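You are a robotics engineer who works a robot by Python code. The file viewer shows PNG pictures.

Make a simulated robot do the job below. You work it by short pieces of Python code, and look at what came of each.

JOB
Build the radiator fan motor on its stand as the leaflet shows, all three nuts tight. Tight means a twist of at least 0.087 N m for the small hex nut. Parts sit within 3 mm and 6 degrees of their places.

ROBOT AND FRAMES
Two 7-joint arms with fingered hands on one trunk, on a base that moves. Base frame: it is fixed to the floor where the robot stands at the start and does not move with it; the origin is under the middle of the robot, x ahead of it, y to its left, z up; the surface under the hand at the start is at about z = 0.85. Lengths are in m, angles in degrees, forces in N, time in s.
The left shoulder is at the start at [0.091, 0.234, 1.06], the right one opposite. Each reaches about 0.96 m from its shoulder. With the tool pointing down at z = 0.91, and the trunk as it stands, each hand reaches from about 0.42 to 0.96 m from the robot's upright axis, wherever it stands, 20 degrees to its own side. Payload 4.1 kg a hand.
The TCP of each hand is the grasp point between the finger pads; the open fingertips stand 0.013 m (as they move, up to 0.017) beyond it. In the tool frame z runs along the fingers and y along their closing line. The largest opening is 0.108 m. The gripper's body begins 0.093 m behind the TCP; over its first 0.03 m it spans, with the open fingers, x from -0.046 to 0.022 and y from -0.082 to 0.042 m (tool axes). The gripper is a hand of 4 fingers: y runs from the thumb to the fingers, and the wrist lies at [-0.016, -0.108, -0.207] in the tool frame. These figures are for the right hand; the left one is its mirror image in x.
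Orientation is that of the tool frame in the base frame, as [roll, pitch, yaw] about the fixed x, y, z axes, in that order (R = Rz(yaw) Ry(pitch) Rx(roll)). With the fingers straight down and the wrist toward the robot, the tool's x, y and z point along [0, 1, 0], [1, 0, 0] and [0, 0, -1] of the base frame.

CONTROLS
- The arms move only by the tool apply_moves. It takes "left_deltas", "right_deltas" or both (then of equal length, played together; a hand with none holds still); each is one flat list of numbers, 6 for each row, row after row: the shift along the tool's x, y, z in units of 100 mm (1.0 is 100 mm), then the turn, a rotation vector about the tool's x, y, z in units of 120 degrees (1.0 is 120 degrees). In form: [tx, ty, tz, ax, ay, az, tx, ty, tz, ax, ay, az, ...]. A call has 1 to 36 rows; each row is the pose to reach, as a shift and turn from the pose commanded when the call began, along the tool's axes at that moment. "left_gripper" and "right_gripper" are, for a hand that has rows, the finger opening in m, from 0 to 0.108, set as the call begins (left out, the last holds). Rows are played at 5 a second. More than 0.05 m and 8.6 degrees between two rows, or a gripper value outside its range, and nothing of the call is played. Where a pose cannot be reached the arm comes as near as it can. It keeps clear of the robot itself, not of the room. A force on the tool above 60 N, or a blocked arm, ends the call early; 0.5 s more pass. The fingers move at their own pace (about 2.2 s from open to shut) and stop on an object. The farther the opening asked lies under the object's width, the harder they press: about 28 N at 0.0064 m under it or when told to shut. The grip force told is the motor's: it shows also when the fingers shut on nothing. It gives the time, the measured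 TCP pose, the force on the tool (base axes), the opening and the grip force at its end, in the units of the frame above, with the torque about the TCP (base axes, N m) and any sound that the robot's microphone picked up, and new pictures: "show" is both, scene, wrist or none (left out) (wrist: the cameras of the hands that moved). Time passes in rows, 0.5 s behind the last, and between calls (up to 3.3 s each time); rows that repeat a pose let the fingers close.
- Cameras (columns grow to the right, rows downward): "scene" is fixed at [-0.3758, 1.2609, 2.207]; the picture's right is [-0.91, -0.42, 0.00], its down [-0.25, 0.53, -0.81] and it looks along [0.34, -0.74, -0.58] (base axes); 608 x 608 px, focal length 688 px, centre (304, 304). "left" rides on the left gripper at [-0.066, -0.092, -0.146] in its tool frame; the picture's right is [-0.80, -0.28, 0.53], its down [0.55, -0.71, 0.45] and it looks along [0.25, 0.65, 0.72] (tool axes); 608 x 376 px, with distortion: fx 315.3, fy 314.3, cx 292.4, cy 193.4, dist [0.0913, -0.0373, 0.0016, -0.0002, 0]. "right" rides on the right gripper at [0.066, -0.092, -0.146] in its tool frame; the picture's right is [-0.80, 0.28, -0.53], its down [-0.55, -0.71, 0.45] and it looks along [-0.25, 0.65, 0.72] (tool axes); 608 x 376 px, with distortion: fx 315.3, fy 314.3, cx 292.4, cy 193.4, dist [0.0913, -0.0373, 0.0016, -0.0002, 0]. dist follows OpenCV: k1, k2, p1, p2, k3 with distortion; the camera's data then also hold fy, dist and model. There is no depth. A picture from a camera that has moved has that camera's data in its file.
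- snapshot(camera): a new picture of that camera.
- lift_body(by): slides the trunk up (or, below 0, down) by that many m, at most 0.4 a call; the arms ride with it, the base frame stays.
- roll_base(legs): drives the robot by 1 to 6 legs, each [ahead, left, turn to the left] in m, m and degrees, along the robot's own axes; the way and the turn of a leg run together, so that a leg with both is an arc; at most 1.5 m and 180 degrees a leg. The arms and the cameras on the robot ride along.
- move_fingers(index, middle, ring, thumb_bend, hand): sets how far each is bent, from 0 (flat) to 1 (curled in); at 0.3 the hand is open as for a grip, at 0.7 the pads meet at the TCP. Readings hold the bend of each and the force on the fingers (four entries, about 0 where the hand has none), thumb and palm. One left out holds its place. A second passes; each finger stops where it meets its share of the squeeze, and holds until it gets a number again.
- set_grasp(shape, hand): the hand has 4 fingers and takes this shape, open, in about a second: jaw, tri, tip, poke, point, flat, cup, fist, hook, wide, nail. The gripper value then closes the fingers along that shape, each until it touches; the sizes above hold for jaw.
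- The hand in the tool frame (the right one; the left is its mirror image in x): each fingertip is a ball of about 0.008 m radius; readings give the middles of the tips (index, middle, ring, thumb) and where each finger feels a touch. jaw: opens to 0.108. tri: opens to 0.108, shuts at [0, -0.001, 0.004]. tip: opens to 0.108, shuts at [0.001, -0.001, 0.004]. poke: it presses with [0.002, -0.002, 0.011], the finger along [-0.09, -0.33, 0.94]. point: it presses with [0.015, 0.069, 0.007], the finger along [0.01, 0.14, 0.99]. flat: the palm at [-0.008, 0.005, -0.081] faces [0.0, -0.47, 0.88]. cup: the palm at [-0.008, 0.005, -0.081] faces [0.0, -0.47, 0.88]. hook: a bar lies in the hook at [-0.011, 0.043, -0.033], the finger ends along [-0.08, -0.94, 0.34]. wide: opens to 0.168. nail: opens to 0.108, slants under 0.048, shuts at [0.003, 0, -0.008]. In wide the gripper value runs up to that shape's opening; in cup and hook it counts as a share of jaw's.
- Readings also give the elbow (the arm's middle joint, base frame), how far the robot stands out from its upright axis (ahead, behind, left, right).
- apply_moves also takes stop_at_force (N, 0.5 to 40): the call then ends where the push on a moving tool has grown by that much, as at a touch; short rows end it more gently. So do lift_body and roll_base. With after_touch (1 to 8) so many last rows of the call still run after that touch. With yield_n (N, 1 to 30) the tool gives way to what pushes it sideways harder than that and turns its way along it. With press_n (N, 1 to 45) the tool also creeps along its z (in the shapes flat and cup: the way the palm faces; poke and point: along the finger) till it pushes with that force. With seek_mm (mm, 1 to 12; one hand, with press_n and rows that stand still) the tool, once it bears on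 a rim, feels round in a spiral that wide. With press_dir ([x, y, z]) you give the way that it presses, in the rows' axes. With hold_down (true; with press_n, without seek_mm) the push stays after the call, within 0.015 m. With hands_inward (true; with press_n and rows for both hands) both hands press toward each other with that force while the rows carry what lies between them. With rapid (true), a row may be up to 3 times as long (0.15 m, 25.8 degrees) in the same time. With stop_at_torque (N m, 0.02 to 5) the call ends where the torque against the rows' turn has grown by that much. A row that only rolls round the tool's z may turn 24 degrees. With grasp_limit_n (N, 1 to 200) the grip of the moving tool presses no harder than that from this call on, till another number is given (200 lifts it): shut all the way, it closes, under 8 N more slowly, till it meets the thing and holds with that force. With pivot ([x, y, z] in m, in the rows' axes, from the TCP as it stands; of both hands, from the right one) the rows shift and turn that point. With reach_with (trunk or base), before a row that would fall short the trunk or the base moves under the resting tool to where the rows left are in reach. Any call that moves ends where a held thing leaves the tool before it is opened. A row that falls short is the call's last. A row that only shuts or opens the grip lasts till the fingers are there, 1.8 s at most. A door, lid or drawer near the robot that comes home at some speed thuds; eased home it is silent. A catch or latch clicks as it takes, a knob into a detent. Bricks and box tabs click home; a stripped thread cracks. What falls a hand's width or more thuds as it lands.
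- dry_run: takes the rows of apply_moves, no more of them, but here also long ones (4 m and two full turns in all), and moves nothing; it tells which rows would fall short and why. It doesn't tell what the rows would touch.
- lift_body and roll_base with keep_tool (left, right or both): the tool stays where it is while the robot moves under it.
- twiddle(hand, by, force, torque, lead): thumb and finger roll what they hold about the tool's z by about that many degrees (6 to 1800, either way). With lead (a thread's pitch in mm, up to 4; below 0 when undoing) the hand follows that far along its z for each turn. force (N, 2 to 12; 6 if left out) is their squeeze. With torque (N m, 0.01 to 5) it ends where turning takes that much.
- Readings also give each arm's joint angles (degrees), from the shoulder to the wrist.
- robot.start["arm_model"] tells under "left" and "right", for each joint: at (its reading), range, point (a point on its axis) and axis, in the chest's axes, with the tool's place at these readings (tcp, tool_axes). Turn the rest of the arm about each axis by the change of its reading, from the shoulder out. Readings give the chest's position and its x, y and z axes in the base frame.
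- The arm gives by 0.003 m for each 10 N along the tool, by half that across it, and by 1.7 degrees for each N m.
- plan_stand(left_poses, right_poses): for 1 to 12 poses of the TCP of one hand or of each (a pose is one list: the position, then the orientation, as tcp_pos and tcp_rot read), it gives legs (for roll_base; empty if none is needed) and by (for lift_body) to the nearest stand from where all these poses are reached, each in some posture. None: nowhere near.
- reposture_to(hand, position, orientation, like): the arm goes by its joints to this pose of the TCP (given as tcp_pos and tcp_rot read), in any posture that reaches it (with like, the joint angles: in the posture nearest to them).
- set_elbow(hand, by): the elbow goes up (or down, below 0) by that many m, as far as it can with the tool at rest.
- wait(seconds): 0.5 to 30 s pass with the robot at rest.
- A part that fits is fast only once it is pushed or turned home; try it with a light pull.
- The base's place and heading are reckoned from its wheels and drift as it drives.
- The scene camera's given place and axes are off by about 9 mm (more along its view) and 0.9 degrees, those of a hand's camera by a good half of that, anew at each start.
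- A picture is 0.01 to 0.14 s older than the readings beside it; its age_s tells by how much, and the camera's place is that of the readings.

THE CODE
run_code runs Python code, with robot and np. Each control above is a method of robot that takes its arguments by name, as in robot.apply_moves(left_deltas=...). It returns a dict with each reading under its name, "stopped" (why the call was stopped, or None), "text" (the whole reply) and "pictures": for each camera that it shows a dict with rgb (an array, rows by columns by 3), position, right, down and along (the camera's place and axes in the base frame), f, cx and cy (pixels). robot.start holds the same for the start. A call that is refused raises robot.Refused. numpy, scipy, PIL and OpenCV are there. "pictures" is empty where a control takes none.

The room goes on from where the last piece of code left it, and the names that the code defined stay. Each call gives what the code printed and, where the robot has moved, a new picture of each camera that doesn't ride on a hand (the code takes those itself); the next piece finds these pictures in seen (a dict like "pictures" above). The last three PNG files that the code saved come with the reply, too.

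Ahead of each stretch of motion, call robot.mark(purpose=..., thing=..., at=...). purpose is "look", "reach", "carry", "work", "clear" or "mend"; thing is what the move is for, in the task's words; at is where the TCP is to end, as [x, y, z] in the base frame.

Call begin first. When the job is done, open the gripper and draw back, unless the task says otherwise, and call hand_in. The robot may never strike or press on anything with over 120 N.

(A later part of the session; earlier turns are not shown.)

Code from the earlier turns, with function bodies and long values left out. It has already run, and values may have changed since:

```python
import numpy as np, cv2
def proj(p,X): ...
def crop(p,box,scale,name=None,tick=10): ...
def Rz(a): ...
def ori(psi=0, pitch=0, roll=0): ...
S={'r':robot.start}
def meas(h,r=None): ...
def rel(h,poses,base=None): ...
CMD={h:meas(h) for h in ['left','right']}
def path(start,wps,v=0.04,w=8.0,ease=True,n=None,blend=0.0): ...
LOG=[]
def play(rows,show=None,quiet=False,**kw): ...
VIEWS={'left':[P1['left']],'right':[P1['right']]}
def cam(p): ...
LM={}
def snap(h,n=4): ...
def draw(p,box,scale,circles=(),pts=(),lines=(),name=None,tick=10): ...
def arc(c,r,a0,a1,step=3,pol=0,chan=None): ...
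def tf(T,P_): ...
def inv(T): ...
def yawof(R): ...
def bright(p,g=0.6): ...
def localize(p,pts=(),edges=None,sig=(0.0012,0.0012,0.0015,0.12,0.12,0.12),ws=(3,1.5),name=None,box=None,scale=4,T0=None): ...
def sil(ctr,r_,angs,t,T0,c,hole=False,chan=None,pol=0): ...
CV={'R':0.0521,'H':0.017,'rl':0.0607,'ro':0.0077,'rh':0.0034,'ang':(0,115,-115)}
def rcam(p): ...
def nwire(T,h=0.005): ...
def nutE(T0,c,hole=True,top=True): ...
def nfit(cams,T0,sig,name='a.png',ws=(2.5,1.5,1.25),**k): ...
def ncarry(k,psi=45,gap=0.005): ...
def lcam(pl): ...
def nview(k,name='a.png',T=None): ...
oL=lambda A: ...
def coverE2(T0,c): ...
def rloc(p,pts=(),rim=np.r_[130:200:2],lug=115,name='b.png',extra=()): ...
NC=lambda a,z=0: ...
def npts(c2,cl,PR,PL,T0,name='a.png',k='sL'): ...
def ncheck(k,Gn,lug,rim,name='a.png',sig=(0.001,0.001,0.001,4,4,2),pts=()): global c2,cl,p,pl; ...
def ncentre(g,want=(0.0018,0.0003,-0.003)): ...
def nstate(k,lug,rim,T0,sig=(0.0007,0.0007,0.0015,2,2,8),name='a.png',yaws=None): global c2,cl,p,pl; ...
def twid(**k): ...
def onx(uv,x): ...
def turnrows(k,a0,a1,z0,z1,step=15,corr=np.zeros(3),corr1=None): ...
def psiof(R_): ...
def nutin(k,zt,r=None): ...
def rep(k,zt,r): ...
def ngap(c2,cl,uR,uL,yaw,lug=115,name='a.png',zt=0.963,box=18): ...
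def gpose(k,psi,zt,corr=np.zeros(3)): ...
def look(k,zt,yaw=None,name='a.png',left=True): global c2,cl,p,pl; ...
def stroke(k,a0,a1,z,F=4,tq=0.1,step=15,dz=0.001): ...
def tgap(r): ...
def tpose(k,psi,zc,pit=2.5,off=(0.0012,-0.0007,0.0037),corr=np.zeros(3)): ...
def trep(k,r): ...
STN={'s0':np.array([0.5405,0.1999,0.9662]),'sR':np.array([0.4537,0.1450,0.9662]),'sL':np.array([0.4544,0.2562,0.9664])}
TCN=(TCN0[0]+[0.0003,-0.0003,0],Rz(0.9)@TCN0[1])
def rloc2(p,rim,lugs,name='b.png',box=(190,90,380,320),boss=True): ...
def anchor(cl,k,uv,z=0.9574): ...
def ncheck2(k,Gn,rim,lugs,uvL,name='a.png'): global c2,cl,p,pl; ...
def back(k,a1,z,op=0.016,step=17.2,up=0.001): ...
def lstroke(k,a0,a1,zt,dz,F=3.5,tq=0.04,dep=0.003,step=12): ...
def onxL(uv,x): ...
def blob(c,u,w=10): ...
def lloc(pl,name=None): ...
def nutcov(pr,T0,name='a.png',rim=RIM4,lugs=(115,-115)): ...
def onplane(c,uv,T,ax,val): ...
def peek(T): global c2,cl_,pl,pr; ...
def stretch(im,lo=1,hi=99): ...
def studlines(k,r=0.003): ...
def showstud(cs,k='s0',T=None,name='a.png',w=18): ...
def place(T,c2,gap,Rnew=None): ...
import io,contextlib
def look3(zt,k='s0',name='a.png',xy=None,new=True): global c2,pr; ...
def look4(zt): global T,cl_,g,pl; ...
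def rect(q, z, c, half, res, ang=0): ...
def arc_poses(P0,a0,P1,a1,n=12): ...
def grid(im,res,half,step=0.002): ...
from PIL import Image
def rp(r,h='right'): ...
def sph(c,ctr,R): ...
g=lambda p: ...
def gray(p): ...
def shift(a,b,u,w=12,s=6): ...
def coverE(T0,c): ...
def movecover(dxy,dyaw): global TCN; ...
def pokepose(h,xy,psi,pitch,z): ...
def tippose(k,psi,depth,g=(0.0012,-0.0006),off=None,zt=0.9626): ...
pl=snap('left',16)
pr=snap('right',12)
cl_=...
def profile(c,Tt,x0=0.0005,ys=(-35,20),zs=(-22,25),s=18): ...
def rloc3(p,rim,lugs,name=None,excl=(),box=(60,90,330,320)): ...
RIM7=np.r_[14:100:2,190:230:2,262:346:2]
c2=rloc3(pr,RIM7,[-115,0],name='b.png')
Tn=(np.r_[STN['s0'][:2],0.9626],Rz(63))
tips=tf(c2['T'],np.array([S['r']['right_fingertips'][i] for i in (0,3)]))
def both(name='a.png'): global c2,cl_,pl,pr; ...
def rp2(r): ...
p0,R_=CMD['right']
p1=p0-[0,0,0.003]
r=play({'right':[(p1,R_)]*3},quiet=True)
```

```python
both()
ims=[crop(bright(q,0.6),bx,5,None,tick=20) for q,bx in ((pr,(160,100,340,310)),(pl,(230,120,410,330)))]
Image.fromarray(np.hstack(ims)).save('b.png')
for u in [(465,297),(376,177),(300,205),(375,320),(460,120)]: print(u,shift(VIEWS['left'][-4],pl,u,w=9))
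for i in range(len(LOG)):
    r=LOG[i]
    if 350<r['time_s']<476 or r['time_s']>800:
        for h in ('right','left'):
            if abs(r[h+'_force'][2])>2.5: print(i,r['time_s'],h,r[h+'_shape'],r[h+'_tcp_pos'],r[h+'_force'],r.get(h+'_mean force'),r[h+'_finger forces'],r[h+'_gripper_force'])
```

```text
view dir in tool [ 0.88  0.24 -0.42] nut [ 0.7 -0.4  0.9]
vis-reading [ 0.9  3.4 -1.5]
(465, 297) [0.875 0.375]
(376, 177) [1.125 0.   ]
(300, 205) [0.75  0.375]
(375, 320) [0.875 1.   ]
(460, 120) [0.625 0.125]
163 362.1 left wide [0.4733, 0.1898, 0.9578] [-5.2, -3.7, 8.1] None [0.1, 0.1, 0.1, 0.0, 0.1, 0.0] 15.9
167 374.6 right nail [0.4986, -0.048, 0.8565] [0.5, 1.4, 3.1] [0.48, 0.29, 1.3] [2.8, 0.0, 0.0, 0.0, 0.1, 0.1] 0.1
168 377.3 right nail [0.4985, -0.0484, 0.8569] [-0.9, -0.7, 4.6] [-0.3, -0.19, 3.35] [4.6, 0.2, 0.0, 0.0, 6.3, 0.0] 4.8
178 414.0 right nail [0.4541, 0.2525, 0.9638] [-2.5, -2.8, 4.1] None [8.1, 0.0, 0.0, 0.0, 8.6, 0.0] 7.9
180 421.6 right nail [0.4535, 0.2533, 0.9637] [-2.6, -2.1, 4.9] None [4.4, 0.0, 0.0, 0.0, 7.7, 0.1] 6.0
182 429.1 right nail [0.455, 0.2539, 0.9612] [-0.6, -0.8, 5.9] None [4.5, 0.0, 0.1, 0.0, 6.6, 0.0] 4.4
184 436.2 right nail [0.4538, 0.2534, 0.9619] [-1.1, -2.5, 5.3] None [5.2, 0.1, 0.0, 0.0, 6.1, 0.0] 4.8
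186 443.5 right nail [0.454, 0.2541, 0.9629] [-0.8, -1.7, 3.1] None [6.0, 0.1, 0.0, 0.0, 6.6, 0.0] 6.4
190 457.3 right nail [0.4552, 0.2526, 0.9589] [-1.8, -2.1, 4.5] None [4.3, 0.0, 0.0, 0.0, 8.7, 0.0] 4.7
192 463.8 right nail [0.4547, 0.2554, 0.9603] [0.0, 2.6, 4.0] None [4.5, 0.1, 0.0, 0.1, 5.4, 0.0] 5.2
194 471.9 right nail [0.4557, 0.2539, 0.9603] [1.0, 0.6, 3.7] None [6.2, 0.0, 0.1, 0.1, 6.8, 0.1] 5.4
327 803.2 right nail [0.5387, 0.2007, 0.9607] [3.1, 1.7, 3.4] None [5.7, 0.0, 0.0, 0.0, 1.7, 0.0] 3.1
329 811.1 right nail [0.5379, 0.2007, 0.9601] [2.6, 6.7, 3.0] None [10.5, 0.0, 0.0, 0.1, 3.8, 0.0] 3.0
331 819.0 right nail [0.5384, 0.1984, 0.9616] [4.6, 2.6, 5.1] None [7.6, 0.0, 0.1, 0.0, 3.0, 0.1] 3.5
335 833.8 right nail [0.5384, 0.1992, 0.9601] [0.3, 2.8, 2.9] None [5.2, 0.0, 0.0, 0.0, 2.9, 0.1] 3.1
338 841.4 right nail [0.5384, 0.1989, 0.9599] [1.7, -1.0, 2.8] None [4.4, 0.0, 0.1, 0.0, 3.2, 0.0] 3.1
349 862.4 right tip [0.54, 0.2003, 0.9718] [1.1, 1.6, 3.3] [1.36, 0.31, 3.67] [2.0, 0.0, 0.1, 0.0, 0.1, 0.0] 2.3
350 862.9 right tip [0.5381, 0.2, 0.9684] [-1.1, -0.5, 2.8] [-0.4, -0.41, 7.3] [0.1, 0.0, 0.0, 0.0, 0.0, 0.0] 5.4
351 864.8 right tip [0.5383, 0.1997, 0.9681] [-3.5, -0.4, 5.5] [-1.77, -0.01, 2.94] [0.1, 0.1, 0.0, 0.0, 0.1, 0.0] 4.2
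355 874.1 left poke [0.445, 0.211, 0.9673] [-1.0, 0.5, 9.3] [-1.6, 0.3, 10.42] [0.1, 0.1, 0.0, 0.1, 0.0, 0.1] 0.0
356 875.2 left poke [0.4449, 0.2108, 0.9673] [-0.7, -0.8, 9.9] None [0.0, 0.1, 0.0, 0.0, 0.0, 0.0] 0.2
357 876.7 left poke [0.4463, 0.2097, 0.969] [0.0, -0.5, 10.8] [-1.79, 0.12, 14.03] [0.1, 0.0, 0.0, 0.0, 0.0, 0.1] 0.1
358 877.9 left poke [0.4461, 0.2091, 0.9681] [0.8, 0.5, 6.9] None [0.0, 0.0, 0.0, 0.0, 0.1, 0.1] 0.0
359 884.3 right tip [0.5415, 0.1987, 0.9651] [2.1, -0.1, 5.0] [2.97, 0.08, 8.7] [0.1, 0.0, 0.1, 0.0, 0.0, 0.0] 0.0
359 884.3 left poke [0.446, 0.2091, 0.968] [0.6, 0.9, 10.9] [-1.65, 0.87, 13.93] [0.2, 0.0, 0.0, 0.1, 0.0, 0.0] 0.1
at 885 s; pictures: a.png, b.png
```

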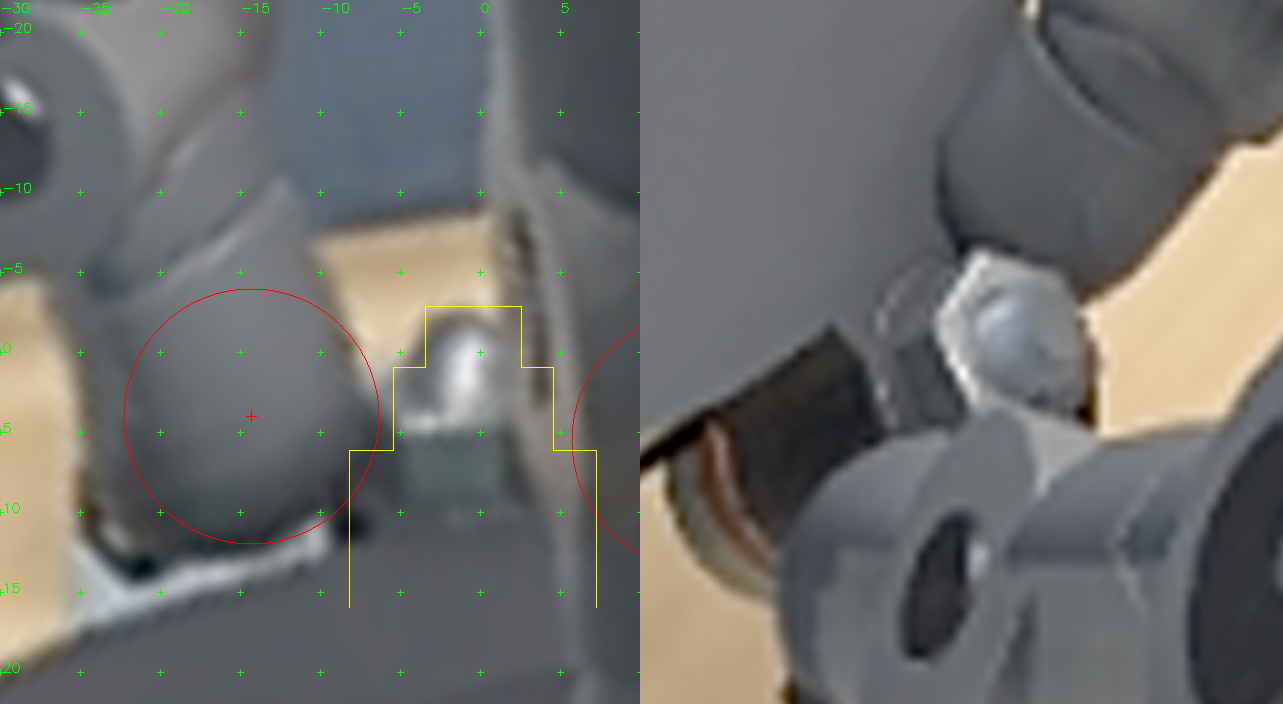

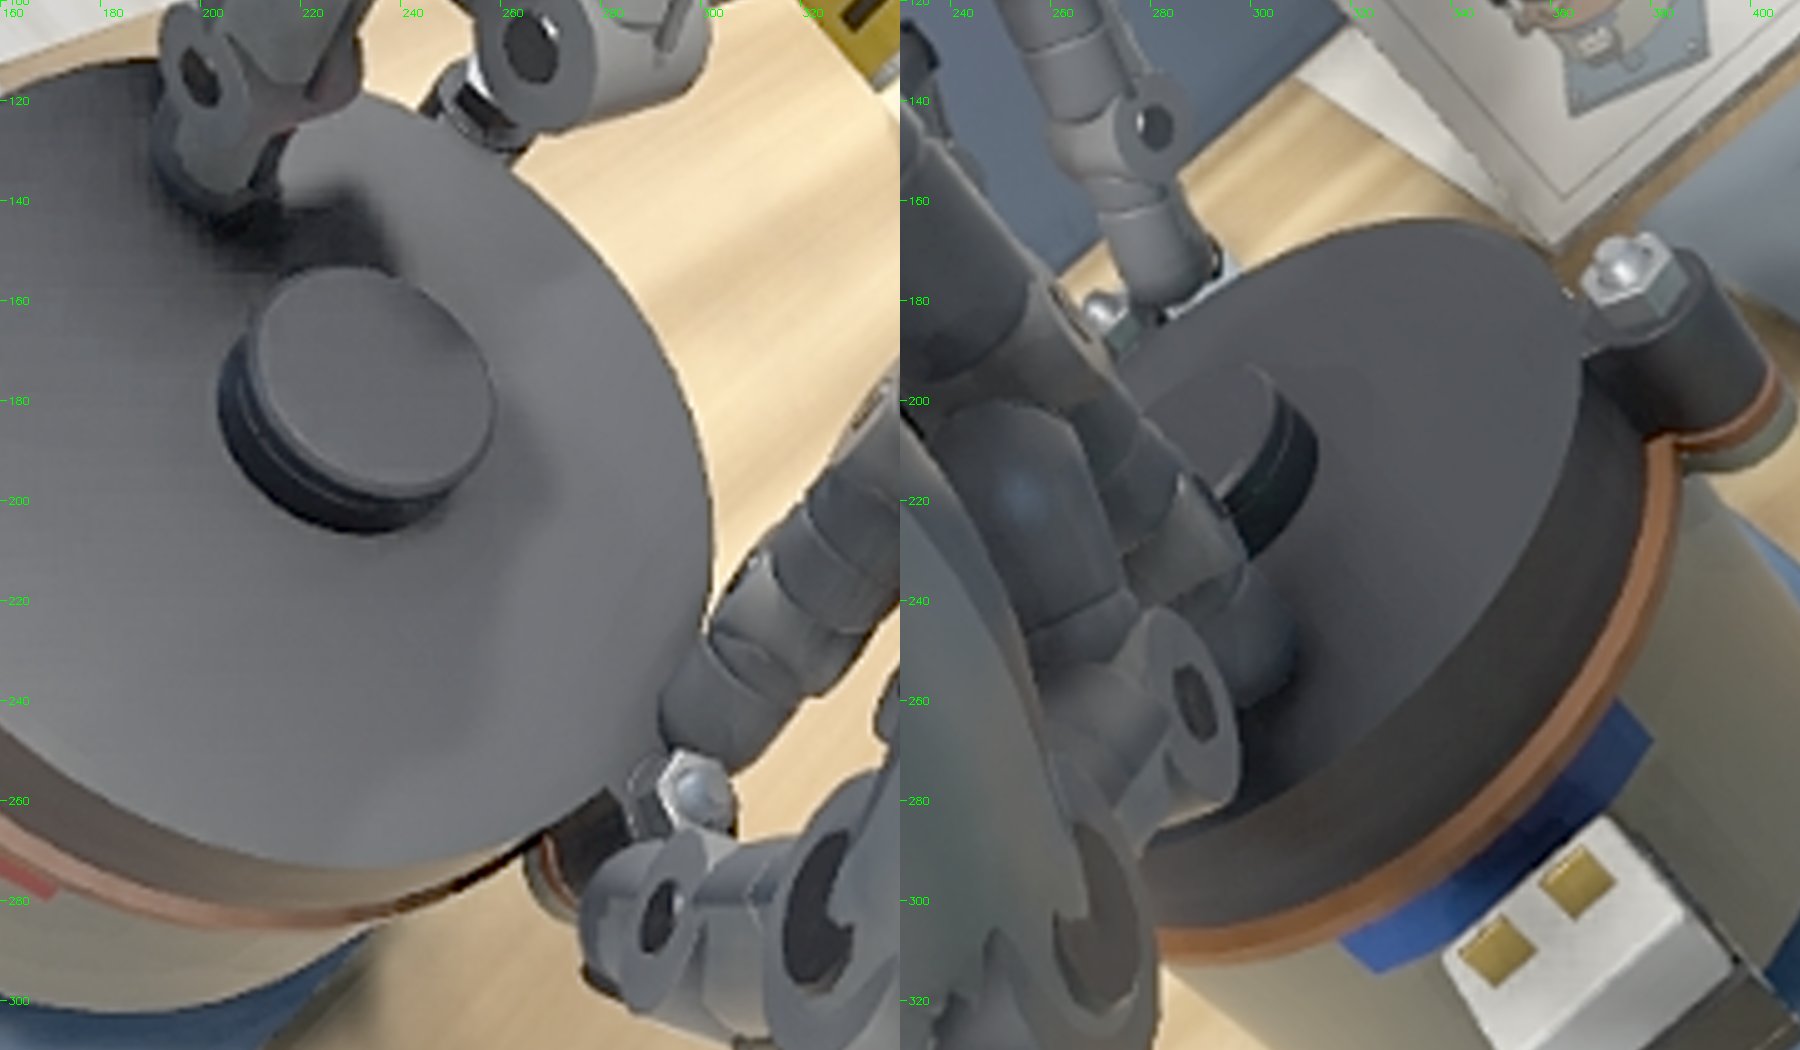

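```python
for i in list(range(8,30))+list(range(150,166)):
    r=LOG[i]
    for h in ('left',):
        if r[h+'_gripper_force']>1: print(i,r['time_s'],h,r[h+'_shape'],r[h+'_tcp_pos'],r[h+'_force'],r.get(h+'_mean force'),r[h+'_finger forces'],r[h+'_gripper_force'],r[h+'_opening'])
print()
for i in list(range(168,196))+list(range(228,346)):
    r=LOG[i]; h='right'
    if r[h+'_gripper_force']>2.5 and r.get('right_touch') and r[h+'_tcp_pos'][2]<0.966 and r[h+'_tcp_pos'][2]>0.955 :
        t=r['right_touch']; print(i,r['time_s'],r[h+'_tcp_pos'],'psi %.0f'%psiof(meas(h,r)[1]),r[h+'_force'],'Tz',r[h+'_wrist_torque'][2],[r[h+'_finger forces'][j] for j in (0,4)],r[h+'_gripper_force'],'gap %.1f'%tgap(r),[None if t[j] is None else (np.array(t[j])*1000).round(1).tolist() for j in (0,3)])
```

```text
8 22.0 left wide [0.5006, 0.1961, 0.9163] [0.6, -2.2, 22.8] [0.21, -0.59, 16.29] [18.9, 7.7, 3.6, 0.0, 31.5, 0.0] 27.9 0.099
9 23.3 left wide [0.5005, 0.1962, 0.9168] [1.8, -3.5, 10.0] [0.7, -3.4, 9.03] [17.7, 7.7, 3.7, 0.0, 31.7, 0.1] 27.8 0.0991
10 24.8 left wide [0.4989, 0.1958, 0.9193] [0.7, -2.8, -4.7] [1.36, -2.79, -4.78] [17.3, 8.1, 4.3, 0.0, 31.6, 0.0] 27.6 0.0998
11 25.9 left wide [0.5007, 0.1961, 0.918] [3.2, -3.6, 3.0] None [17.7, 8.0, 4.1, 0.0, 32.6, 0.0] 28.2 0.0998
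159 353.0 left wide [0.428, 0.3916, 0.8638] [-0.6, 0.7, 1.6] [-0.17, 0.11, 0.97] [6.1, 5.3, 2.6, 0.0, 14.6, 0.0] 16.3 0.1018
160 354.3 left wide [0.4272, 0.3927, 0.8841] [-0.1, -0.5, -2.3] None [6.0, 5.4, 3.1, 0.0, 14.1, 0.0] 16.0 0.1017
161 357.8 left wide [0.4772, 0.1945, 0.9866] [0.5, 0.8, -1.3] None [7.4, 4.5, 3.1, 0.0, 13.8, 0.0] 15.9 0.103
162 359.2 left wide [0.4739, 0.1942, 0.9843] [-0.6, 0.2, -1.8] None [6.9, 5.0, 3.0, 0.0, 13.8, 0.0] 16.0 0.1063
163 362.1 left wide [0.4733, 0.1898, 0.9578] [-5.2, -3.7, 8.1] None [0.1, 0.1, 0.1, 0.0, 0.1, 0.0] 15.9 0.1018

178 414.0 [0.4541, 0.2525, 0.9638] psi -15 [-2.5, -2.8, 4.1] Tz -0.01 [8.1, 8.6] 7.9 gap 19.6 [[2.2, 5.4, -2.1], [1.5, -4.6, -0.5]]
180 421.6 [0.4535, 0.2533, 0.9637] psi -15 [-2.6, -2.1, 4.9] Tz -0.02 [4.4, 7.7] 6.0 gap 19.8 [[1.0, 4.8, -2.1], [1.9, -5.5, -2.2]]
182 429.1 [0.455, 0.2539, 0.9612] psi -15 [-0.6, -0.8, 5.9] Tz 0.01 [4.5, 6.6] 4.4 gap 19.3 [[2.1, 5.1, -2.2], [3.8, -4.7, -2.4]]
184 436.2 [0.4538, 0.2534, 0.9619] psi -15 [-1.1, -2.5, 5.3] Tz -0.01 [5.2, 6.1] 4.8 gap 19.5 [[1.2, 6.0, -1.9], [2.5, -4.8, -1.6]]
186 443.5 [0.454, 0.2541, 0.9629] psi -15 [-0.8, -1.7, 3.1] Tz 0.05 [6.0, 6.6] 6.4 gap 19.6 [[0.7, 5.2, -2.3], [2.4, -4.5, -0.4]]
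188 450.9 [0.4551, 0.2556, 0.96] psi -15 [-1.3, 1.9, 0.2] Tz 0.0 [4.3, 4.9] 6.4 gap 13.6 [[0.7, 3.2, -3.4], [-0.2, -2.8, -1.8]]
190 457.3 [0.4552, 0.2526, 0.9589] psi -15 [-1.8, -2.1, 4.5] Tz 0.03 [4.3, 8.7] 4.7 gap 13.5 [[4.2, 3.4, -3.7], [1.8, -5.9, -4.6]]
192 463.8 [0.4547, 0.2554, 0.9603] psi -15 [0.0, 2.6, 4.0] Tz 0.0 [4.5, 5.4] 5.2 gap 14.5 [[1.8, 3.5, -2.9], [1.4, -4.1, -2.6]]
194 471.9 [0.4557, 0.2539, 0.9603] psi -15 [1.0, 0.6, 3.7] Tz 0.01 [6.2, 6.8] 5.4 gap 14.5 [[1.9, 3.1, -3.2], [0.7, -5.8, -3.2]]
237 563.1 [0.4544, 0.1431, 0.9648] psi 45 [0.0, -1.6, 1.0] Tz -0.02 [2.3, 1.9] 2.7 gap 20.1 [[0.1, 5.9, -1.1], [1.7, -4.2, -0.8]]
239 571.1 [0.4524, 0.1437, 0.9615] psi -20 [0.8, 1.1, 5.4] Tz 0.03 [5.5, 4.1] 3.9 gap 20.5 [[0.3, 7.1, -2.6], [2.1, -3.8, -2.6]]
241 579.7 [0.4542, 0.1431, 0.9644] psi -20 [3.8, 1.5, 3.4] Tz -0.01 [4.6, 2.2] 3.0 gap 20.6 [[1.3, 4.9, -3.1], [1.7, -6.0, -2.7]]
243 588.2 [0.4529, 0.1434, 0.9616] psi -20 [2.9, 1.7, 4.4] Tz 0.01 [6.0, 2.7] 3.3 gap 19.8 [[0.6, 4.6, -1.9], [-0.3, -5.2, -3.5]]
245 597.8 [0.4534, 0.1432, 0.9639] psi -20 [1.4, 0.2, 5.3] Tz 0.0 [5.5, 4.8] 3.3 gap 19.5 [[2.6, 5.5, -1.7], [2.6, -4.6, -1.7]]
247 606.6 [0.4529, 0.1439, 0.9613] psi -20 [0.5, 1.8, 5.0] Tz 0.03 [5.0, 4.7] 3.4 gap 19.8 [[1.2, 6.1, -3.2], [1.7, -5.6, -2.3]]
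249 615.6 [0.4524, 0.1439, 0.9605] psi -20 [0.6, 1.9, 4.2] Tz 0.02 [3.8, 3.7] 3.8 gap 19.4 [[1.6, 5.7, -3.9], [3.2, -4.4, -4.5]]
251 624.3 [0.4531, 0.1443, 0.9595] psi -20 [2.9, 3.0, 0.7] Tz 0.03 [7.2, 4.2] 3.5 gap 14.9 [[1.0, 3.6, -2.6], [3.2, -4.1, -0.9]]
255 641.0 [0.4546, 0.144, 0.9595] psi 30 [2.1, -0.2, 2.9] Tz -0.01 [5.6, 4.0] 3.7 gap 19.2 [[1.6, 5.4, 0.2], [-0.2, -6.8, -0.9]]
287 699.6 [0.5016, 0.2054, 0.9601] psi 110 [9.4, 0.7, 14.4] Tz -0.18 [1.5, 0.0] 4.8 gap 11.0 [[3.0, 3.7, -4.2], None]
293 711.3 [0.5036, 0.1856, 0.9596] psi 42 [-0.6, -0.7, 1.3] Tz 0.0 [1.8, 0.9] 4.4 gap 17.3 [[7.6, 4.0, -0.7], [7.6, -4.0, -0.5]]
311 740.5 [0.5384, 0.1995, 0.9631] psi -7 [1.3, 3.0, 5.6] Tz 0.05 [6.5, 4.1] 2.7 gap 20.6 [[0.5, 6.8, -3.2], [1.7, -3.5, -2.6]]
313 747.5 [0.5395, 0.1975, 0.9633] psi -2 [2.3, 2.6, 2.5] Tz 0.0 [5.6, 1.0] 2.6 gap 20.4 [[0.9, 7.1, -2.8], [2.2, -4.5, -2.2]]
315 755.0 [0.5392, 0.1978, 0.965] psi -2 [3.9, 2.4, 4.2] Tz 0.01 [8.1, 2.1] 3.4 gap 19.6 [[1.4, 5.7, 0.1], [1.1, -5.2, -0.8]]
317 762.5 [0.5405, 0.1996, 0.9642] psi -12 [2.9, 2.2, 6.0] Tz 0.0 [9.1, 3.9] 3.1 gap 20.7 [[1.2, 6.2, -0.3], [0.5, -4.8, 0.1]]
319 770.9 [0.541, 0.1978, 0.9632] psi -12 [2.0, 3.4, 4.8] Tz 0.0 [6.5, 3.2] 3.4 gap 22.0 [[0.8, 4.8, -1.0], [2.3, -6.5, -2.6]]
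321 779.7 [0.5388, 0.1985, 0.9626] psi -12 [4.0, 1.1, 3.2] Tz 0.0 [5.9, 2.7] 2.9 gap 19.0 [[0.6, 6.2, 0.2], [2.2, -4.2, -2.3]]
323 788.1 [0.5372, 0.1971, 0.9612] psi -12 [3.8, 0.6, 2.0] Tz 0.0 [5.0, 1.7] 3.1 gap 19.2 [[1.1, 6.0, -0.1], [0.9, -4.5, -1.6]]
325 795.5 [0.5381, 0.1984, 0.9607] psi -12 [3.5, 3.8, 1.0] Tz 0.01 [7.6, 1.2] 3.2 gap 16.7 [[0.1, 6.6, -0.8], [0.1, -3.6, -1.9]]
327 803.2 [0.5387, 0.2007, 0.9607] psi -12 [3.1, 1.7, 3.4] Tz -0.02 [5.7, 1.7] 3.1 gap 19.6 [[-0.2, 6.3, -1.2], [-0.4, -4.1, -2.2]]
329 811.1 [0.5379, 0.2007, 0.9601] psi -12 [2.6, 6.7, 3.0] Tz 0.05 [10.5, 3.8] 3.0 gap 16.2 [[-0.7, 5.6, -1.9], [0.3, -2.9, -2.9]]
331 819.0 [0.5384, 0.1984, 0.9616] psi -6 [4.6, 2.6, 5.1] Tz -0.02 [7.6, 3.0] 3.5 gap 19.6 [[0.4, 5.8, -1.2], [2.5, -4.3, -2.0]]
333 827.4 [0.5394, 0.1985, 0.9605] psi -6 [0.5, 1.4, 0.1] Tz -0.02 [3.4, 2.6] 2.8 gap 19.4 [[0.4, 7.1, -0.3], [1.2, -4.3, -1.3]]
335 833.8 [0.5384, 0.1992, 0.9601] psi 28 [0.3, 2.8, 2.9] Tz 0.03 [5.2, 2.9] 3.1 gap 18.0 [[0.3, 5.9, -2.5], [1.1, -4.3, -2.3]]
338 841.4 [0.5384, 0.1989, 0.9599] psi 4 [1.7, -1.0, 2.8] Tz 0.06 [4.4, 3.2] 3.1 gap 18.7 [[-0.6, 6.0, -1.1], [0.5, -3.5, -2.6]]
341 849.1 [0.5358, 0.2029, 0.9585] psi 28 [-2.1, 11.3, 0.6] Tz 0.03 [10.8, 1.7] 3.2 gap 16.3 [[-1.0, 4.3, -1.1], [-2.0, -1.4, -1.3]]
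at 885 s; pictures: none, as the robot has not moved
```

```python
p0,R_=CMD['right']; p1=np.array([0.5421,0.2004,0.9705])
robot.mark(purpose='reach',thing='small hex nut 3',at=[float(v) for v in p1])
r=play({'right':[(p0+(p1-p0)*s,R_) for s in (0.4,0.8,1)]},quiet=True); rp2(r)
both()
def nutyaw(c,k='s0',zt=0.9626,name=None,hide=None):
    gim=cv2.GaussianBlur(c['rgb'].astype(np.float32),(0,0),0.5)
    f=lambda w:cv2.remap(gim,w[:,0].astype(np.float32)[None],w[:,1].astype(np.float32)[None],cv2.INTER_LINEAR)[0]
    best=None
    for y in range(0,60,10):
        with contextlib.redirect_stdout(io.StringIO()):
            T=nfit([c],(np.r_[STN[k][:2],zt],Rz(y)),(0.0004,0.0004,0.0003,1,1,10),ws=(2.5,1.5),name=None,hole=False)
        sc=[]
        for ed in nutE(T,c,hole=False):
            uv=proj(c,tf(T,ed['P'])); o=proj(c,tf(T,ed['P']+ed['O']*0.001))-uv; o/=np.linalg.norm(o,axis=1,keepdims=True)
            sc+=list(np.minimum(np.abs(f(uv+o*0.8)-f(uv-o*0.8)).mean(1),30))
        if best is None or np.mean(sc)>best[0]: best=(np.mean(sc),T)
    T=best[1]; u=proj(c,T[0])[0].round().astype(int); bx=(u[0]-18,u[1]-16,u[0]+18,u[1]+20)
    im=np.hstack([crop(c,bx,14,None,tick=0),draw(c,bx,14,lines=nwire(T)[:2],tick=0)])
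    if name: Image.fromarray(im).save(name)
    print('nut',k,T[0].round(4),'yaw %.1f'%(yawof(T[1])%60)); return T,im
T,im=nutyaw(c2,name='b.png')
```

```text
t 886.2 stop None p [0.5414 0.2005 0.9715] psi 110.0 F [0.3, -0.1, 0.4] T [-0.01, -0.01, -0.04] open 0.0084 gf 0.0 ff [0.0, 0.0, 0.1, 0.0, 0.0, 0.0] 
   touch None tips [[0.0005, 0.0124, 0.004], [0.0007, -0.0135, 0.0029]] gap 25.9
   mean R None | left [0.4459, 0.2091, 0.9681] [0.4, 0.7, 8.7] None 14 0.0 | dz 1.0
view dir in tool [ 0.89  0.25 -0.39] nut [ 0.6 -0.7  7.2]
vis-reading [ 0.8  1.8 -1.7]
nut s0 [0.5423 0.2007 0.9624] yaw 6.9
at 886 s; pictures: scene, a.png, b.png
```

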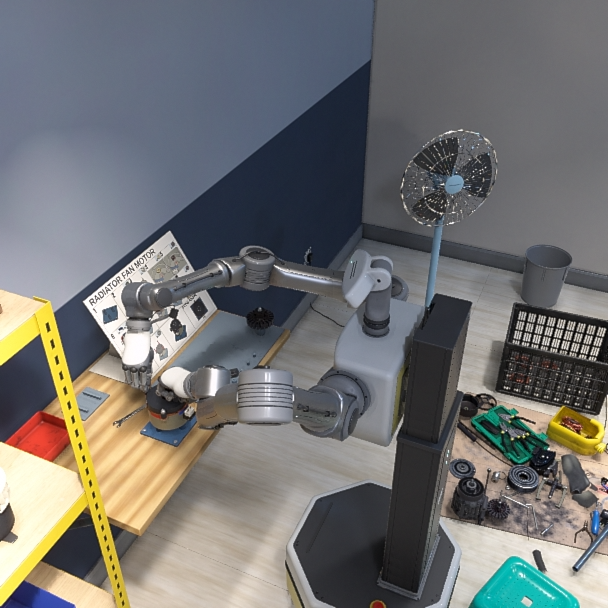

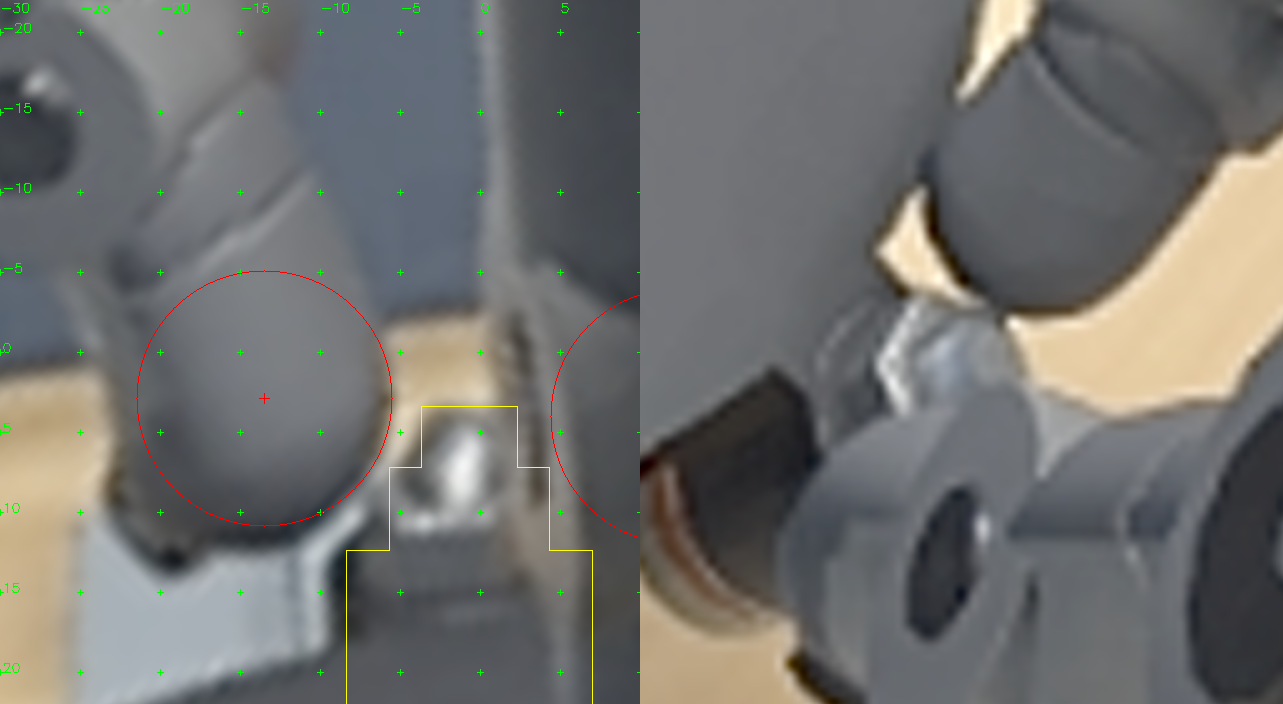

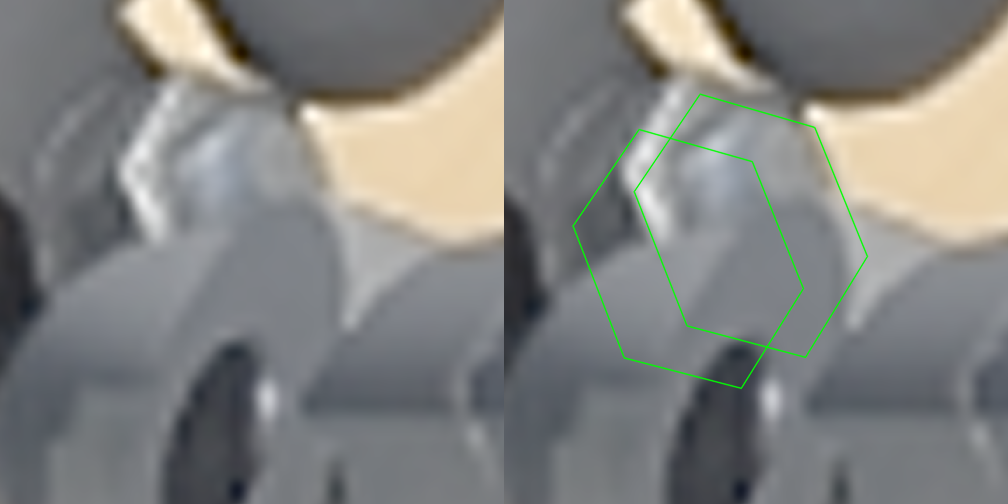

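```python
ims=[]
for v in VIEWS['right'][-12:]:
    if 'time_s' not in v['reading']: continue
    with contextlib.redirect_stdout(io.StringIO()): c=rloc3(v,RIM7,[-115,0])
    print(v['reading']['time_s'],end=' '); T,im=nutyaw(c,'sR'); ims.append(im[:,im.shape[1]//2:])
Image.fromarray(np.hstack([ims[0],ims[-5],ims[-1]])).save('a.png')
```

```text
862.4 nut sR [0.4561 0.1464 0.9623] yaw 19.6
862.9 nut sR [0.456  0.1463 0.9624] yaw 21.5
862.9 nut sR [0.4558 0.1465 0.9626] yaw 27.8
864.8 nut sR [0.456  0.1468 0.9625] yaw 21.0
867.1 nut sR [0.4552 0.1461 0.9624] yaw 20.8
872.6 nut sR [0.4552 0.1461 0.9624] yaw 22.9
874.1 nut sR [0.4552 0.146  0.9624] yaw 17.9
874.1 nut sR [0.4552 0.146  0.9624] yaw 18.4
876.7 nut sR [0.455  0.1461 0.9624] yaw 21.0
877.9 nut sR [0.4551 0.146  0.9623] yaw 18.6
884.3 nut sR [0.4552 0.1458 0.9626] yaw 21.5
886.2 nut sR [0.4551 0.146  0.9624] yaw 21.0
at 886 s; pictures: a.png
```

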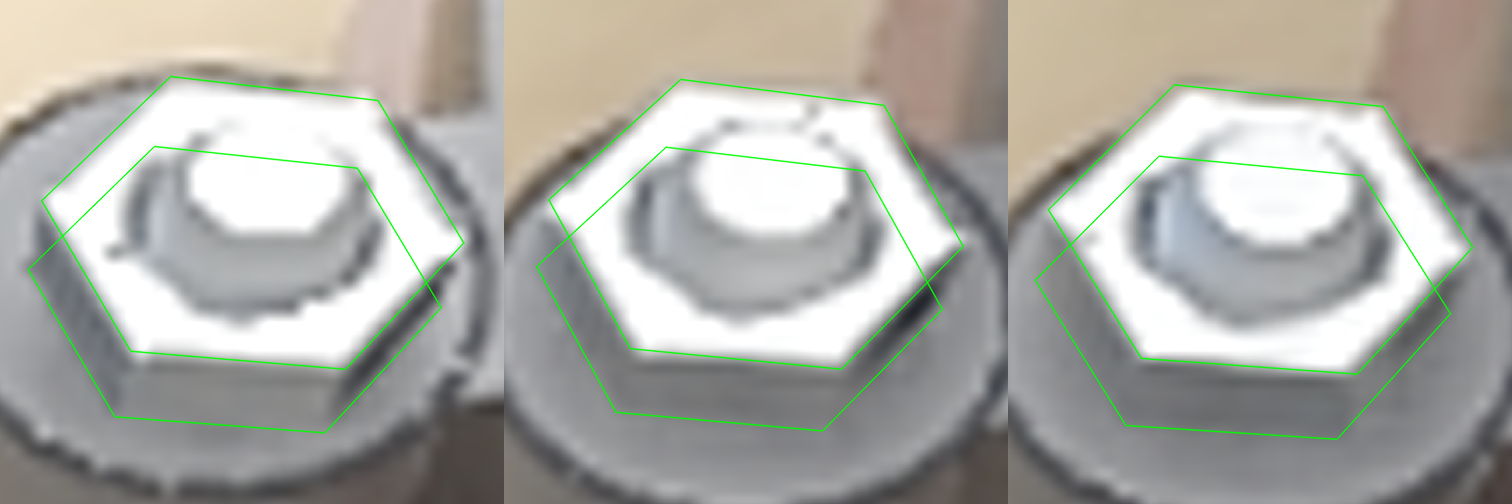

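```python
p0,R_=CMD['right']; p1=p0-[0,0,0.0005]
r=play({'right':[(p1,R_)]*3},quiet=True,right_gripper=0.0,grasp_limit_n=7); rp2(r)
both()
```

```text
t 887.7 stop None p [0.5407 0.1984 0.9774] psi 109.7 F [0.7, -1.0, 10.2] T [-0.01, 0.03, 0.03] open 0.0001 gf 6.7 ff [0.3, 0.0, 0.0, 0.0, 0.0, 0.0] 
   touch None tips [[0.0023, 0.0025, 0.0042], [0.0016, -0.0074, 0.0028]] gap 9.9
   mean R [-0.12, -2.28, 14.26] | left [0.4441, 0.2111, 0.9684] [0.4, 0.6, 7.5] [-1.93, 0.48, 15.11] 14 0.0 | dz 7.4
view dir in tool [ 0.89  0.25 -0.37] nut [ 0.2  2.1 13.9]
vis-reading [ 2.   1.2 -0.9]
at 888 s; pictures: scene, a.png
```

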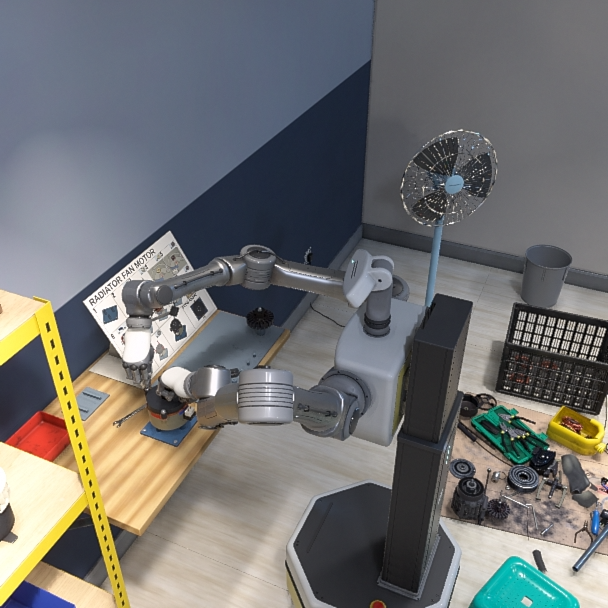

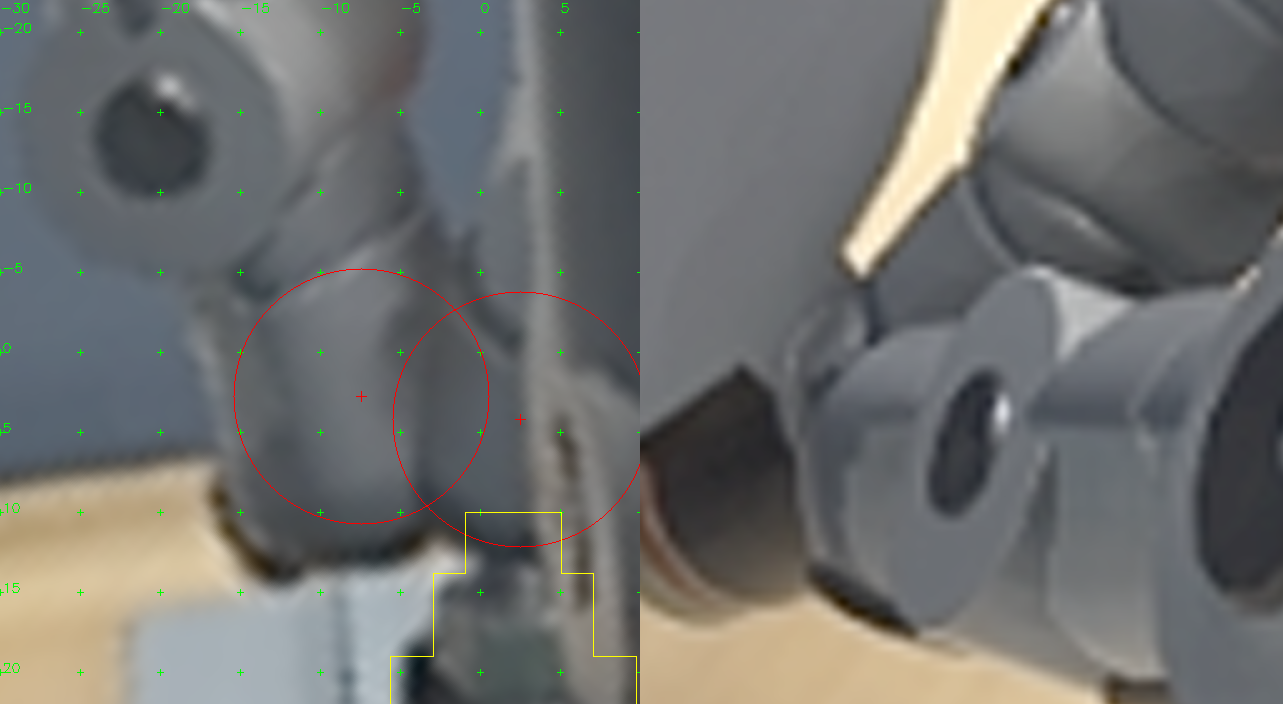

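```python
def pokeover(h,k,psi,pitch,gapz,off):
    R_=ori(psi,pitch); return (np.r_[STN[k][:2],0.9664+0.008+gapz]-R_@np.array([-0.0025 if h=='left' else 0.0025,0.001,0.0035])-off,R_)
OFFL=np.array([0.0012,0.0004,-0.0003])
PLH=pokeover('left','sL',-30,18,0.004,OFFL); print(PLH[0],CMD['left'][0],CMD['right'][0])
robot.mark(purpose='mend',thing='radiator fan motor (hold it down)',at=[float(v) for v in PLH[0]])
l0=CMD['left']; lp=path(l0,[(l0[0]+[0,0.004,0.015],l0[1]),(PLH[0]+[0,-0.012,0.004],PLH[1]),PLH],0.022,8,blend=0.6); n=len(lp)
p0,R_=CMD['right']; H_=np.array([0.5421,0.2004,0.9805])
rp_=[(p0+(H_-p0)*min(1,(i+1)/2),R_) for i in range(n)]
lp=[l0]+lp; rp_=rp_+[rp_[-1]]
print(robot.dry_run(left_deltas=rel('left',lp))['text'][:80])
r=play({'left':lp,'right':rp_},quiet=True); rp2(r)
pl=snap('left',8); pr=snap('right',8)
Image.fromarray(np.vstack([np.clip(bright(q,0.7)['rgb'],0,255).astype(np.uint8) for q in (pr,pl)])).resize((1216,1504),Image.BICUBIC).save('a.png')
```

```text
[0.45316735 0.2584082  0.98171968] [0.445  0.211  0.9673] [0.5421 0.2004 0.97  ]
every row is in reach
left fingertips at the last pose, as now bent (base frame)
t 890.3 stop None p [0.5419 0.1993 0.9792] psi 109.7 F [-0.5, -0.1, 0.3] T [-0.01, 0.0, 0.0] open 0.0001 gf 7.1 ff [0.1, 0.0, 0.0, 0.1, 0.1, 0.1] 
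   touch None tips [[0.0023, 0.0027, 0.0043], [0.0009, -0.007, 0.0042]] gap 9.7
   mean R None | left [0.4546, 0.2579, 0.9783] [0.4, -0.3, -0.4] None None 0.1 | dz -1.3
at 891 s; pictures: scene, a.png
```

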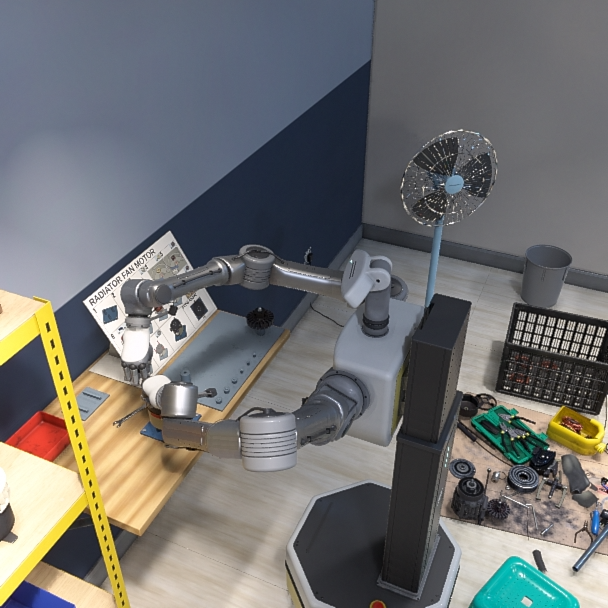

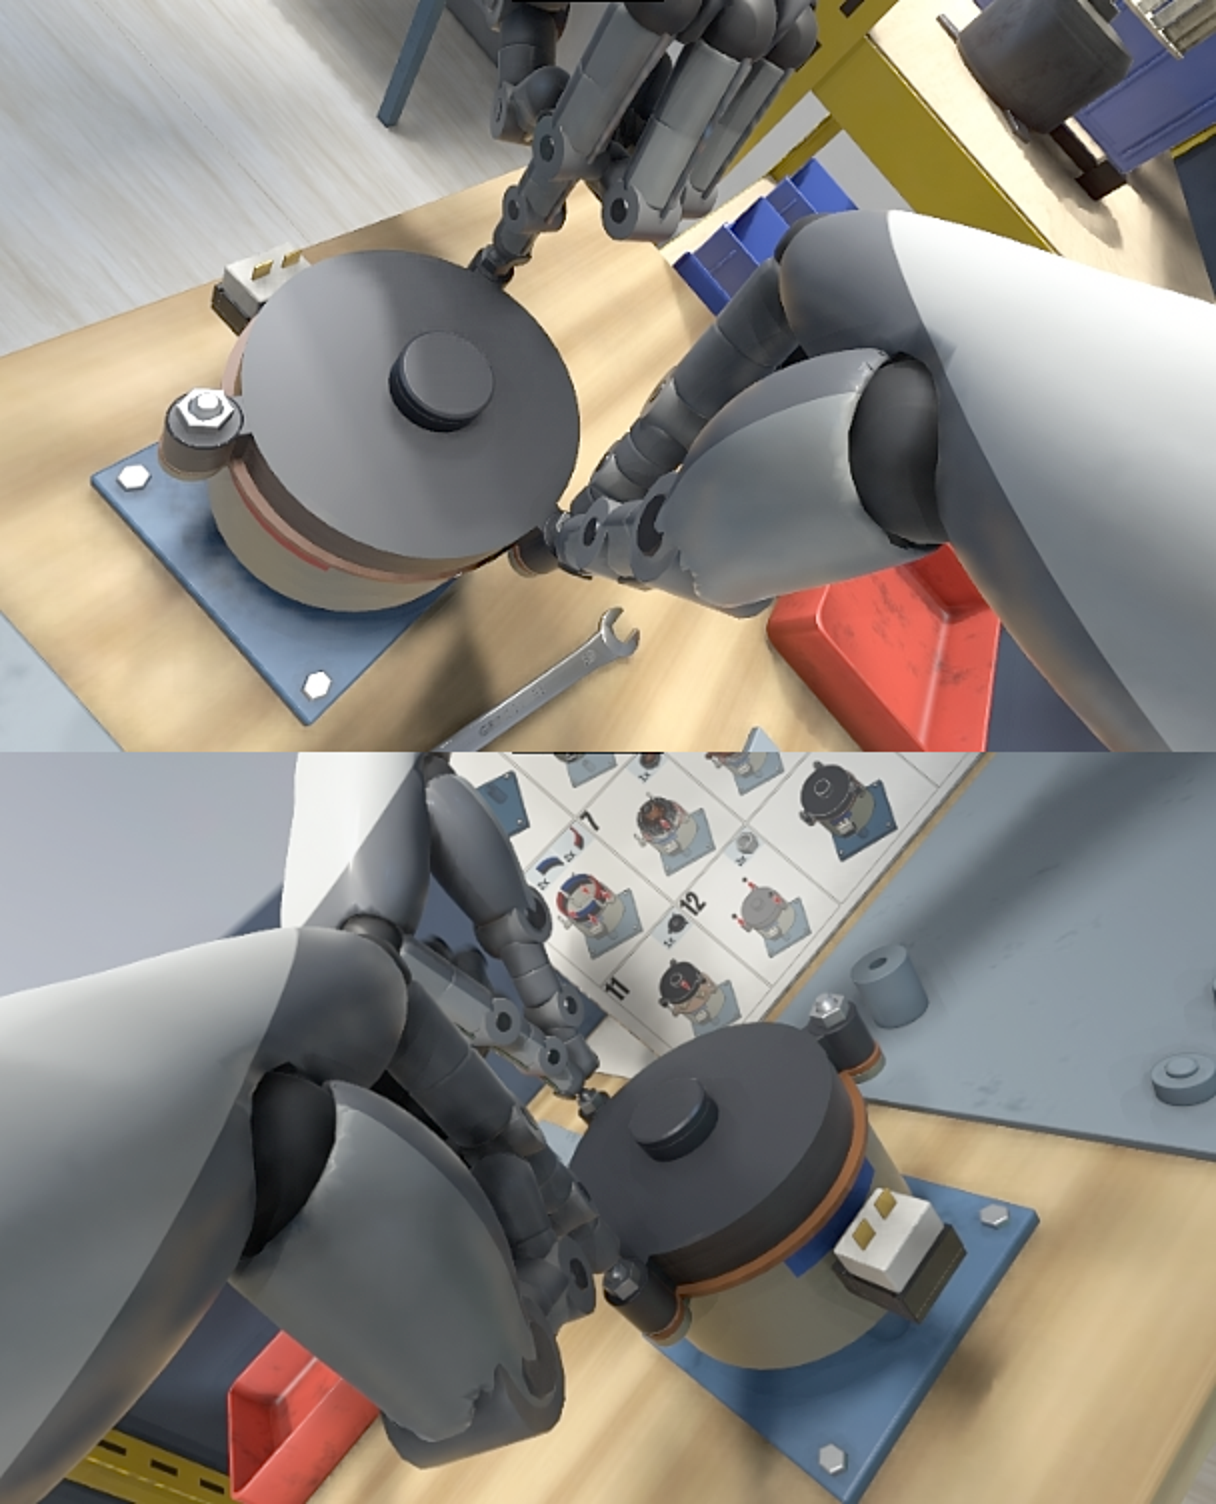

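```python
print({k:(None if v['X'] is None else np.round(v['X'],4).tolist()) for k,v in LM.items() if k.startswith('b')})
c2=rloc3(pr,np.r_[14:100:2,134:230:2,262:346:2],[-115,0],name=None)
print('vis-reading R',((c2['T'][0]-meas('right')[0])*1000).round(1))
def lloc3(pl,rim,lugs,name=None,box=(260,110,470,320),poly=[(0,100),(150,85),(205,100),(262,180),(300,222),(312,255),(300,262),(300,290),(283,340),(200,376),(0,376)],extra=()):
    pb=bright(pl,0.6); pb.pop('Tfit',None); c=cam(pb); m=np.full((376,608),255,np.uint8)
    for q in [poly]+list(extra): cv2.fillPoly(m,[np.array(q,np.int32)],0)
    E=[sil((0,0,0),CV['R'],rim,CV['H'],TCN,c)]
    for lug in lugs: E+=[sil(oL(lug),CV['ro'],lug+np.arange(-120,121,8),CV['H'],TCN,c),arc(oL(lug),CV['ro'],lug-120,lug+120,8)]
    a=np.radians(np.array(rim,float)); n_=np.c_[np.cos(a),np.sin(a)]; o=tf(inv(TCN),c['position'])[0]; fc=n_@o[:2]-CV['R']>0
    E.append(dict(P=np.c_[n_*CV['R'],0*a][fc],T=np.c_[-n_[:,1],n_[:,0],0*a][fc]*1e-4,O=np.c_[n_,0*a][fc]*1e-4,pol=0,chan=None))
    W=[]
    for e in E:
        e=dict(e,P=tf(TCN,e['P']),T=e['T']@TCN[1].T,O=e['O']@TCN[1].T); u=proj(c,e['P']).round().astype(int); ok=(u[:,0]>3)&(u[:,0]<604)&(u[:,1]>3)&(u[:,1]<372); u=np.clip(u,0,[607,375]); ok&=m[u[:,1],u[:,0]]>0
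        for k in 'PTO': e[k]=e[k][ok]
        if ok.any(): W.append(e)
    c=localize(pb,pts=(),edges=W,sig=(0.002,0.002,0.002,0.25,0.25,0.4),ws=(4,2.5,1.5,1.25),name=name,box=box,scale=5); pl['Tfit']=pb['Tfit']; return c
RIMA=np.r_[14:100:2,134:230:2,262:346:2]
cl_=lloc3(pl,RIMA,[115,-115],name='b.png')
print('vis-reading L',((cl_['T'][0]-meas('left')[0])*1000).round(1))
for k in ('bBL','bFL','bBR','bFR'):
    if k in LM:
        for c in (c2,cl_):
            u=proj(c,LM[k]['X'])[0]
            if 10<u[0]<598 and 10<u[1]<366: print(k,c['hand'],u.round(1),(blob(c,u,12)-u).round(1))
tip=tf(cl_['T'],np.array(S['r']['left_fingertips'][0]))[0]; print('ball centre - stud tip',((tip-STN['sL'])*1000).round(1))
ims=[]
for c in (c2,cl_):
    u=proj(c,STN['sL'])[0].round().astype(int); ims.append(draw(c,(u[0]-25,u[1]-30,u[0]+25,u[1]+20),14,lines=studlines('sL')+[sph(c,tip,0.008)],tick=10))
Image.fromarray(np.hstack(ims)).save('a.png')
```

```text
{'bBR': [0.5288, 0.1473, 0.8609], 'bBL': [0.5295, 0.2531, 0.8606], 'bFL': [0.4311, 0.2539, 0.8608], 'bFR': [0.4308, 0.1479, 0.8607], 'brg1': None, 'burntC': [0.4378, -0.2499, 0.9463], 'brg2': [0.404, 0.0307, 0.8719]}
localize d [ 0.9  1.8 -1. ] [-0.1  -0.25  0.04] res []
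vis-reading R [ 1.8  1.7 -0.2]
localize d [ 1.   0.6 -0.7] [-0.12 -0.19  0.01] res []
vis-reading L [ 0.8  0.6 -2.1]
code341:3: RuntimeWarning: Mean of empty slice.
  x,y=int(u[0]),int(u[1]); g_=c['rgb'][y-w:y+w+1,x-w:x+w+1,0].astype(float); m=g_>(g_.min()+g_.max())/2+10; yy,xx=np.nonzero(m); return (xx.mean()+x-w,yy.mean()+y-w)
numpy/_core/_methods.py:144: RuntimeWarning: invalid value encountered in scalar divide
  ret = ret.dtype.type(ret / rcount)
bBL right [253.1 250.6] [nan nan]
bBL left [328.9 286.4] [-8.6  7.6]
bFL right [185.6 172.1] [-0.7 -0.3]
bFL left [416.7 354.6] [-1.2 -1.7]
bBR right [157.4 341.6] [1.7 1.5]
bBR left [393.5 201.8] [-2.  -3.5]
bFR right [ 65.  236.8] [-1.6 -3.6]
bFR left [498.5 231.6] [ 0.6 -6.4]
ball centre - stud tip [ 0.7 -0.7  7. ]
at 891 s; pictures: b.png, a.png
```

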